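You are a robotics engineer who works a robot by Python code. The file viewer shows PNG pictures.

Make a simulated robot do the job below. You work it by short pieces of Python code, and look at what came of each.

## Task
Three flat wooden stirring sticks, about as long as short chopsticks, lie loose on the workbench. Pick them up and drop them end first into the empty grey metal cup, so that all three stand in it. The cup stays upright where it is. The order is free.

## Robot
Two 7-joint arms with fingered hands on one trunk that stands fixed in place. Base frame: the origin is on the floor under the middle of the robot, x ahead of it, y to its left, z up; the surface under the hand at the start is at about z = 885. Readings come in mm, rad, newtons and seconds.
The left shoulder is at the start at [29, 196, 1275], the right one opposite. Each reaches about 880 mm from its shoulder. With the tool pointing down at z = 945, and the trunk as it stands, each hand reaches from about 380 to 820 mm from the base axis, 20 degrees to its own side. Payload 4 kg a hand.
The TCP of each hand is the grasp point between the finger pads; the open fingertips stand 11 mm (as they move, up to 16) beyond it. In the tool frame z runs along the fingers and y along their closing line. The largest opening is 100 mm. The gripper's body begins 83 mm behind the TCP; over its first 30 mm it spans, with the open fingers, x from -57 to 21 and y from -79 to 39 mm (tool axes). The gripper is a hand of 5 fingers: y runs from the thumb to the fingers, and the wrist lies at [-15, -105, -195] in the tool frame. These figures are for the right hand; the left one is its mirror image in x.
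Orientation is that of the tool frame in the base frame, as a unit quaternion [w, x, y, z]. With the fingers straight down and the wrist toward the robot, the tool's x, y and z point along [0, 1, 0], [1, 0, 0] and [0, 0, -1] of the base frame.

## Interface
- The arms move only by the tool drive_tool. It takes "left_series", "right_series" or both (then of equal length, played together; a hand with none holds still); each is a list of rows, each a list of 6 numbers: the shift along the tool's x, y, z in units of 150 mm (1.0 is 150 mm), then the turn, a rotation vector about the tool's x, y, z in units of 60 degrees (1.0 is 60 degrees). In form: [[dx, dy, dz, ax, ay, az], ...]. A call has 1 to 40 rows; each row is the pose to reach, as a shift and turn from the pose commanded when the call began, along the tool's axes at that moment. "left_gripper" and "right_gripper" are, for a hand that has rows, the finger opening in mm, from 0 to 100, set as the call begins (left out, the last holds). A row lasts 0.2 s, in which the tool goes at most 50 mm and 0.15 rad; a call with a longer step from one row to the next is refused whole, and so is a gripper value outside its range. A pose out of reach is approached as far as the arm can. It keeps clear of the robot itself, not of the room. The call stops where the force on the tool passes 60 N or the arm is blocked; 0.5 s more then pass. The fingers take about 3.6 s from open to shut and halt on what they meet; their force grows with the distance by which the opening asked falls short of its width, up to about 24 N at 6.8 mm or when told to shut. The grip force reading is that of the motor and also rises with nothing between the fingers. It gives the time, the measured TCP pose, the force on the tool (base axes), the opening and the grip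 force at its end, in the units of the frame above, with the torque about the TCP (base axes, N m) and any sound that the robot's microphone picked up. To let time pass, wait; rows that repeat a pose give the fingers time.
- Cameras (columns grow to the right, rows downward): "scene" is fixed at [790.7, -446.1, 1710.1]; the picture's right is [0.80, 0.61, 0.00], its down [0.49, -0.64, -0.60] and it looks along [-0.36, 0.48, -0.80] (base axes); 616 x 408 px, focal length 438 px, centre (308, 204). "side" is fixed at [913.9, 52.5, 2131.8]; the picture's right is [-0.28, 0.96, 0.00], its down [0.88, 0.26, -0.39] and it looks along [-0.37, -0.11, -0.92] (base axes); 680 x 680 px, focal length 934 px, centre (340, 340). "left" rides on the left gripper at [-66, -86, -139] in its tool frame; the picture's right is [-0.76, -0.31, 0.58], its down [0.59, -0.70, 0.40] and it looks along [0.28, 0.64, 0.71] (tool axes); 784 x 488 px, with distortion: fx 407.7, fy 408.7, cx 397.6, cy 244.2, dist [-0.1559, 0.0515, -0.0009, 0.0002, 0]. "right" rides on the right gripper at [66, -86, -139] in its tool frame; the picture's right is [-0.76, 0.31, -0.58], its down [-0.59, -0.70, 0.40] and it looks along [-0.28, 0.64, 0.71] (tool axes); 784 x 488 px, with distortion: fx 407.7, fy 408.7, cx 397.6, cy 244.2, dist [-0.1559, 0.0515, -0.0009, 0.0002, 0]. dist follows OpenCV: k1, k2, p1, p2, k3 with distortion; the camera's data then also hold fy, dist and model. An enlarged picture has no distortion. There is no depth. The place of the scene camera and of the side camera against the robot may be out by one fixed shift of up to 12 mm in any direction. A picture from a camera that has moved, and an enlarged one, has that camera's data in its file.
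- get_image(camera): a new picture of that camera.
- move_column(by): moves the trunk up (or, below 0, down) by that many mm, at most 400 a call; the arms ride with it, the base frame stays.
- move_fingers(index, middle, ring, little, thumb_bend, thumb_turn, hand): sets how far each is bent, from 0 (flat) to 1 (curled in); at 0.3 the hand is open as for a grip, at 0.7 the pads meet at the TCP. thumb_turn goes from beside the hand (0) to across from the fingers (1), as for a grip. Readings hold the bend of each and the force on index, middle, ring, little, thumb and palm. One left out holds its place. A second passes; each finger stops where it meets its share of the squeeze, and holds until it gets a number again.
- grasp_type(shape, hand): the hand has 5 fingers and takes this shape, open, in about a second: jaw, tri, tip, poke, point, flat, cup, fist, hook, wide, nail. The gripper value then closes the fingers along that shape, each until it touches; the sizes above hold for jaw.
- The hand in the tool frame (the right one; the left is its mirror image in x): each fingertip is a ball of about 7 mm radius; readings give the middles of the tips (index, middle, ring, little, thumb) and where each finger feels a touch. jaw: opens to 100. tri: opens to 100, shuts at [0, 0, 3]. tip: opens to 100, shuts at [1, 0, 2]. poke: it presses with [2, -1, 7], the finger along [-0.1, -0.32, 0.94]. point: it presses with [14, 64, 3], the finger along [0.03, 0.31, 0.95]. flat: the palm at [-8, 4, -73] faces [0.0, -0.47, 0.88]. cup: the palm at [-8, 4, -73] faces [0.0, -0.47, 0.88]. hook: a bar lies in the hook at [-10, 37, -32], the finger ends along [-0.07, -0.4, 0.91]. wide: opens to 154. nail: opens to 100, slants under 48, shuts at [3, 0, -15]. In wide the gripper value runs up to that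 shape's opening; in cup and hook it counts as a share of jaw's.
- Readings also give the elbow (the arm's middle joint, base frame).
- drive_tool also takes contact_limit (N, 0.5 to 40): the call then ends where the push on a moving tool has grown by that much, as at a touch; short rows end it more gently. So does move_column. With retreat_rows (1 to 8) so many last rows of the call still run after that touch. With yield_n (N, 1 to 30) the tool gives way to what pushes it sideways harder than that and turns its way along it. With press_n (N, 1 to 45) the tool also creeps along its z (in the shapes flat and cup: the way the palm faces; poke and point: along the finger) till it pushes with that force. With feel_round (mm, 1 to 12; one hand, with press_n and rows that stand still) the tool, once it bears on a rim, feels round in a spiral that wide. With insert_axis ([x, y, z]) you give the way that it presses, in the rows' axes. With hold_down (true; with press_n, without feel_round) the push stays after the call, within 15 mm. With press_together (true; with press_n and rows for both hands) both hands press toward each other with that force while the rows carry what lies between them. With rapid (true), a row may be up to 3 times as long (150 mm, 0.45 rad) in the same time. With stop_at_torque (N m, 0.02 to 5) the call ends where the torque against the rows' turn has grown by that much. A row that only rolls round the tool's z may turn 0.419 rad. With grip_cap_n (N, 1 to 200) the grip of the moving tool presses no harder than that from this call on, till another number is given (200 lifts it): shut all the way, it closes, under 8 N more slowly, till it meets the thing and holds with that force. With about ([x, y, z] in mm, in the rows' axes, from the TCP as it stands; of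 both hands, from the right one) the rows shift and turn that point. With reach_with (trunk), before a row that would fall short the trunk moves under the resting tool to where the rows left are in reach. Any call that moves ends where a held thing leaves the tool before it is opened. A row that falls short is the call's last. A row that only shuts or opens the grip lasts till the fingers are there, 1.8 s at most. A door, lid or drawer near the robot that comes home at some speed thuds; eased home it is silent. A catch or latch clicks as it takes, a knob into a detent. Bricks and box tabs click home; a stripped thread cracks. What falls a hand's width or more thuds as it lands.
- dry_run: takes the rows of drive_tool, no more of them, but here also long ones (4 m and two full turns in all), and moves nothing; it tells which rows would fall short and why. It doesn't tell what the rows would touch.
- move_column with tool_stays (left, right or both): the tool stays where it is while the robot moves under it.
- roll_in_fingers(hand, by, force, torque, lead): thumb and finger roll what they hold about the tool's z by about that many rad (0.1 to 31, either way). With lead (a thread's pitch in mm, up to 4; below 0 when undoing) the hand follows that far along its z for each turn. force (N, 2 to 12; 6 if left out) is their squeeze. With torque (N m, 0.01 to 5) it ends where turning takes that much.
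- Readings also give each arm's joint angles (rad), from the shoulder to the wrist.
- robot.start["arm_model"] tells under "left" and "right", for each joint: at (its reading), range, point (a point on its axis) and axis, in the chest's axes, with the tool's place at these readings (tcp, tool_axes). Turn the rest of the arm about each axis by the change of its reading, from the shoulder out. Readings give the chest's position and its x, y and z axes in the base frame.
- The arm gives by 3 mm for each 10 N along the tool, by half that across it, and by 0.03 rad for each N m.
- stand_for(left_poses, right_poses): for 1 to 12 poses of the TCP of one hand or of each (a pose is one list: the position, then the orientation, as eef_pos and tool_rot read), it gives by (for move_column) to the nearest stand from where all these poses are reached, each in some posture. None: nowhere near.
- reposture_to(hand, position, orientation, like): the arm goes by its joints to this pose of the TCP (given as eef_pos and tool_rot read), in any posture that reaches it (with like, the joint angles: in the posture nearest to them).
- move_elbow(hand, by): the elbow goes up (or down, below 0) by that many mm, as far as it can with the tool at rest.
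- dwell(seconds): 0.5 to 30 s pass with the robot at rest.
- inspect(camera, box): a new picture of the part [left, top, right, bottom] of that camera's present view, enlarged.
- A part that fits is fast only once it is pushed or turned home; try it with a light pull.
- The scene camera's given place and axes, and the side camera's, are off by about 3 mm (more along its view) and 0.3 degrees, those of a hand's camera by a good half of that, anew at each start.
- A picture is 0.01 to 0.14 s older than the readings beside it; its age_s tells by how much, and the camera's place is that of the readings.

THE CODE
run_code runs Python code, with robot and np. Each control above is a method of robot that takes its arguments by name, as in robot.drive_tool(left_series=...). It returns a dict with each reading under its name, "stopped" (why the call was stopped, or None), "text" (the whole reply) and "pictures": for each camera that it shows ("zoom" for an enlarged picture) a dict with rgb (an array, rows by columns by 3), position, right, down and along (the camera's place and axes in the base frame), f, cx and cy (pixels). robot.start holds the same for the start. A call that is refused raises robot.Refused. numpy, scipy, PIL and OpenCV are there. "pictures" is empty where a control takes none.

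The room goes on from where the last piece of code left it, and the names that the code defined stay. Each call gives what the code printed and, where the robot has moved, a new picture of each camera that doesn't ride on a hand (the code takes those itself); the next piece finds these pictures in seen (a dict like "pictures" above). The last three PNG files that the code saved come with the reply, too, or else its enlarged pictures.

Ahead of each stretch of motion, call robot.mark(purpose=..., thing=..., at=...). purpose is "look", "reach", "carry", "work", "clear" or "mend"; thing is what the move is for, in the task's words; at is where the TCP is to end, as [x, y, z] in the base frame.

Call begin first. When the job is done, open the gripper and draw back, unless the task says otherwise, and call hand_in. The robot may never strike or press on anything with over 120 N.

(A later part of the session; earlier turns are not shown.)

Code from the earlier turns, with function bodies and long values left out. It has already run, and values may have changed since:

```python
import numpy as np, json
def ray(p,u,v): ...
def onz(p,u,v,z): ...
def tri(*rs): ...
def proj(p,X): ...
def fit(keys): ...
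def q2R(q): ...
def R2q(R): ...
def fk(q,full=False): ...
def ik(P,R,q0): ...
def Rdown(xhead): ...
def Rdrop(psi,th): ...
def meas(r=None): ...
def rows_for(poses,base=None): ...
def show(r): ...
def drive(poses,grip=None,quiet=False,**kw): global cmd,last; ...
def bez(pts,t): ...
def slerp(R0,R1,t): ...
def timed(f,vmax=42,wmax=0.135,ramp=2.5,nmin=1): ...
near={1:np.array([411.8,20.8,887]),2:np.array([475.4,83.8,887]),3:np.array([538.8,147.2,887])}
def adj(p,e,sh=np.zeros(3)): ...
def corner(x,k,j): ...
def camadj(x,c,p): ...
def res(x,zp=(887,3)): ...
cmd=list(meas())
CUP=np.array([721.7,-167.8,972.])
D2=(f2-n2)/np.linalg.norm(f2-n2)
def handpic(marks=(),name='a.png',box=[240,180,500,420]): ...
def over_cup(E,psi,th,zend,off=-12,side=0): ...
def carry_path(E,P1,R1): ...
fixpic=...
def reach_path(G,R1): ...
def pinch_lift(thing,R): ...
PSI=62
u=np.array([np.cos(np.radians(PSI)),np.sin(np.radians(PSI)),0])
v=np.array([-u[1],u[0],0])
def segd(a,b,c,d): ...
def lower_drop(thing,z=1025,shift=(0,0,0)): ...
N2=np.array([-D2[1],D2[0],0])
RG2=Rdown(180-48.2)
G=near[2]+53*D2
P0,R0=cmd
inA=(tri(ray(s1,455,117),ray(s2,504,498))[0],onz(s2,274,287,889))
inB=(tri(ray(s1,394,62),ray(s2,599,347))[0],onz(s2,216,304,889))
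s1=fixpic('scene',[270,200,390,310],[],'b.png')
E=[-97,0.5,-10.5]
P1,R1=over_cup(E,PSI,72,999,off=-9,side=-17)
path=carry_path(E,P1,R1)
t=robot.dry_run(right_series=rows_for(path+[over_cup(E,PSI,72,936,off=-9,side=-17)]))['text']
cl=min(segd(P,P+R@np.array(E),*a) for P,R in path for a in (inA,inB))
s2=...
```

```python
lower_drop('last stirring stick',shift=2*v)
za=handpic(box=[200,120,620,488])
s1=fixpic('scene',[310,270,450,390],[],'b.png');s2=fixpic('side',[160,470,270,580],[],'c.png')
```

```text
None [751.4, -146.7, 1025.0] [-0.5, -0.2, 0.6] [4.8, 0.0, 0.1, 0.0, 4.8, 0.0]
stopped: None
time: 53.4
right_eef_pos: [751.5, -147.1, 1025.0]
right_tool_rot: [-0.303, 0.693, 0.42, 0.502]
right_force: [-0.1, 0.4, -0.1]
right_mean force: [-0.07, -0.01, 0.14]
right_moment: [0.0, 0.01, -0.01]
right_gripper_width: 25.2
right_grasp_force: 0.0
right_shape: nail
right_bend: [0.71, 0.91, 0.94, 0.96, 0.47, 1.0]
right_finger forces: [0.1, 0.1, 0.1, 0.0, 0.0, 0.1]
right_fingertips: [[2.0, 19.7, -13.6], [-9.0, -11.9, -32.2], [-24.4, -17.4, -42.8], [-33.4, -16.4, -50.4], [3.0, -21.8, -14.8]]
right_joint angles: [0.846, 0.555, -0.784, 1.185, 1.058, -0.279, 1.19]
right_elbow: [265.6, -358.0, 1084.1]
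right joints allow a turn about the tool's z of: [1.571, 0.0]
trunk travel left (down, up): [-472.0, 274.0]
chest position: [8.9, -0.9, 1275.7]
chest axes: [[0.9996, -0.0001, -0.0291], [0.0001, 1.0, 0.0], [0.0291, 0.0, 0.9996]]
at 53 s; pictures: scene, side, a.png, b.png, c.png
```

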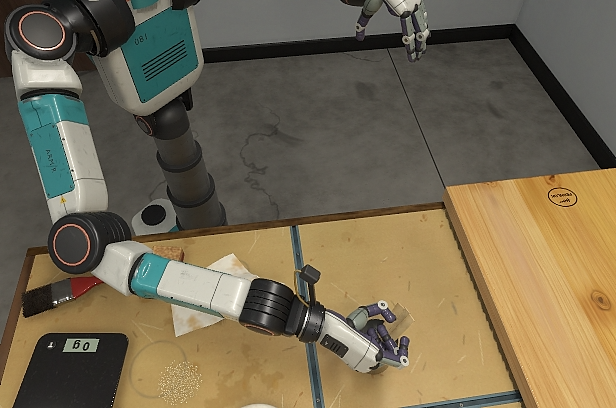

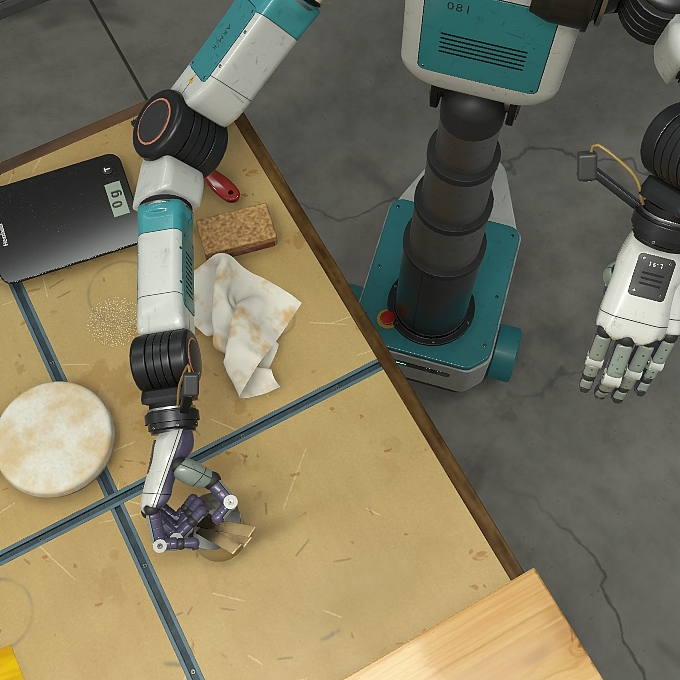

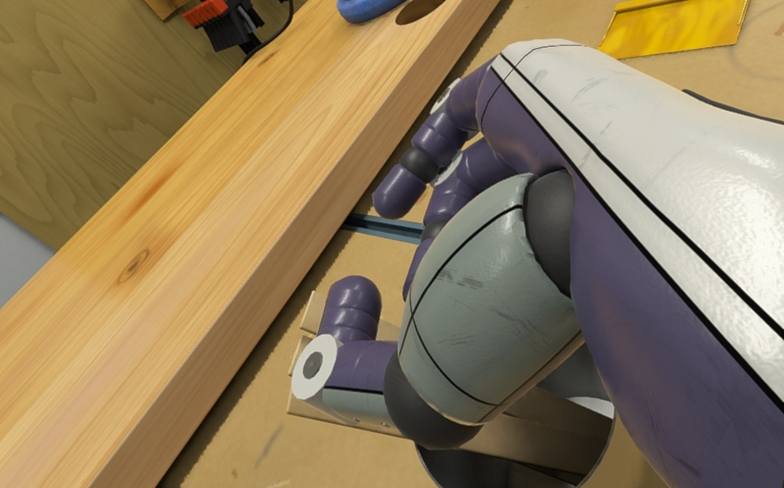

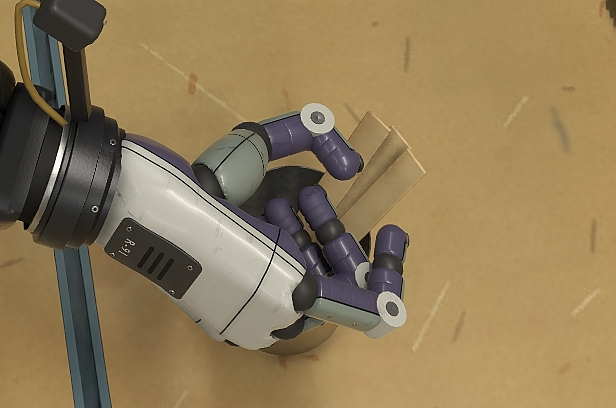

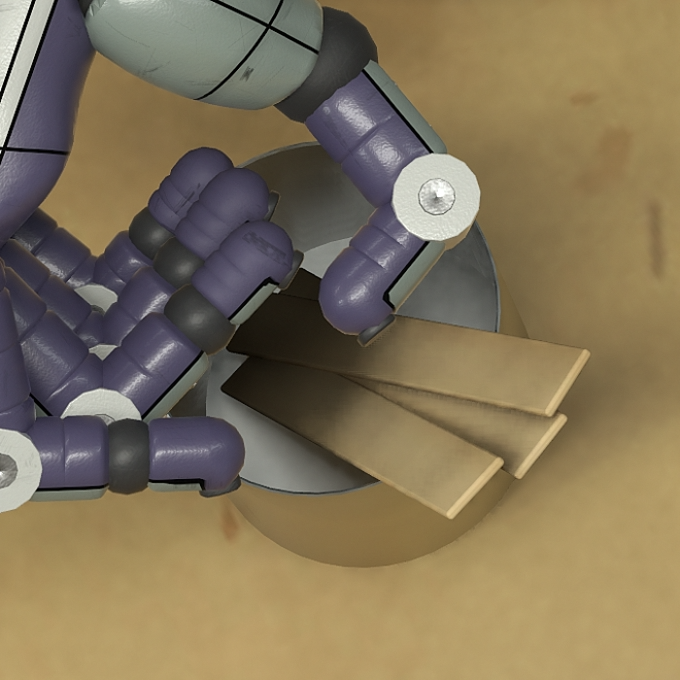

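```python
P0,R0=cmd;P1=np.array([630,-250,1170.])
R1=slerp(R0,Rdown(90),0.45)
path=timed(lambda t:(bez([P0,P0+[-10,-18,90],P1],t),slerp(R0,R1,t)),vmax=30)
t=robot.dry_run(right_series=rows_for(path))['text'];print(t)
if t.startswith('every row'):
    robot.mark(purpose='clear',thing='grey metal cup',at=[float(a) for a in P1])
    r=drive(path,grip=100)
s1=fixpic('scene',[330,290,430,380],[],'b.png');s2=fixpic('side',[160,470,270,580],[],'c.png')
```

```text
every row is in reach
right fingertips at the last pose, as now bent (base frame): [[648.0, -262.0, 1182.0], [611.0, -273.0, 1187.0], [602.0, -289.0, 1184.0], [600.0, -301.0, 1185.0], [609.0, -251.0, 1180.0]]
stopped: None
time: 55.8
right_eef_pos: [629.8, -248.9, 1167.5]
right_tool_rot: [-0.173, 0.739, 0.582, 0.29]
right_force: [-0.7, -1.2, 0.0]
right_moment: [-0.03, -0.01, 0.03]
right_gripper_width: 100.0
right_grasp_force: 0.1
right_shape: nail
right_bend: [0.3, 0.91, 0.94, 0.96, 0.27, 0.98]
right_finger forces: [0.0, 0.0, 0.1, 0.1, 0.0, 0.0]
right_fingertips: [[-0.3, 56.5, -0.7], [-8.7, -11.7, -31.8], [-24.1, -17.6, -41.5], [-34.6, -15.8, -49.0], [0.0, -57.6, 3.2]]
right_joint angles: [1.082, 1.028, -0.787, 1.716, 1.197, -0.967, 1.044]
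right_elbow: [206.2, -482.2, 1196.3]
right joints allow a turn about the tool's z of: [2.443, -2.094]
trunk travel left (down, up): [-472.0, 274.0]
chest position: [8.7, -1.0, 1276.3]
chest axes: [[0.9996, 0.0, -0.0288], [0.0, 1.0, 0.0001], [0.0288, -0.0001, 0.9996]]
at 56 s; pictures: scene, side, b.png, c.png
```

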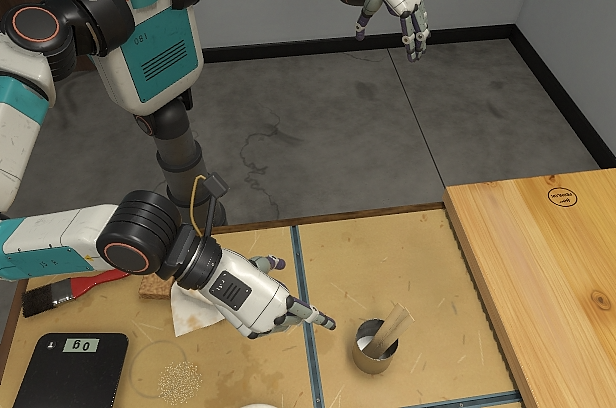

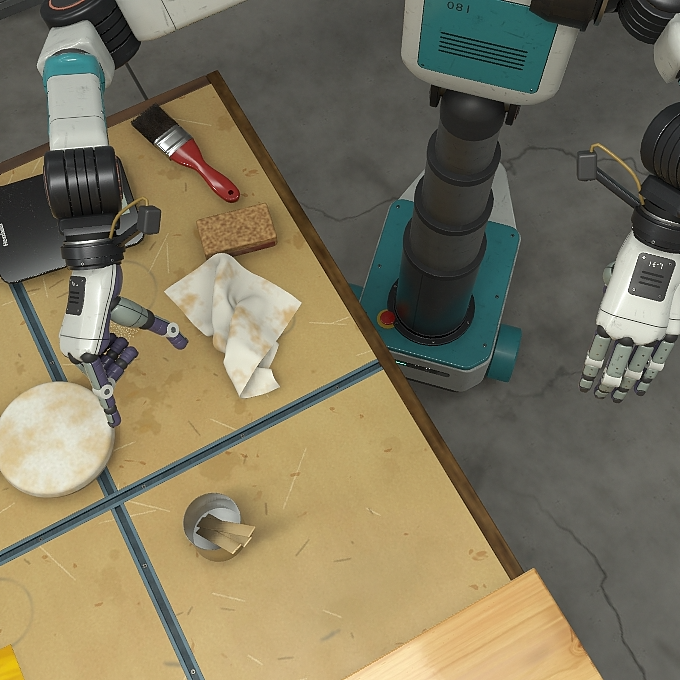

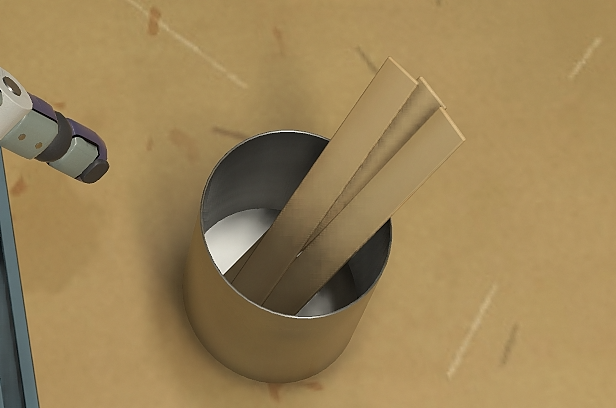

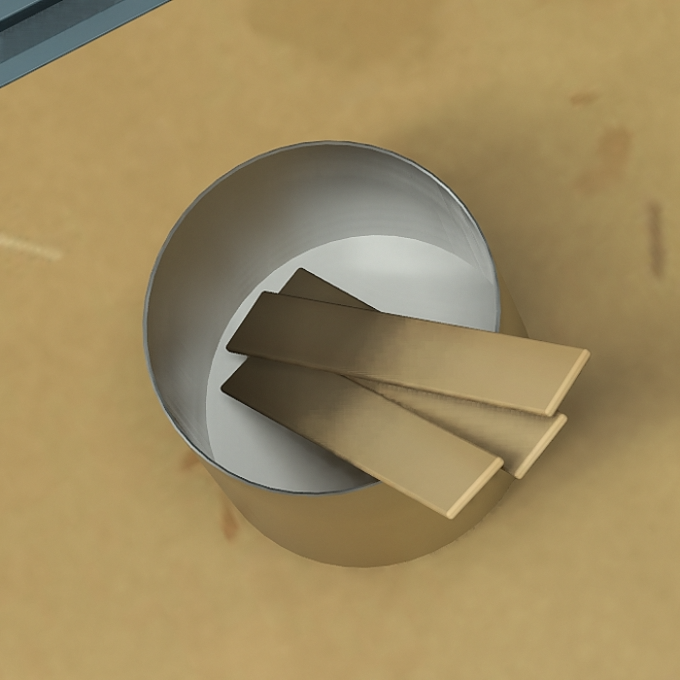

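Request:
hand_in()

```text
Handed in.
```

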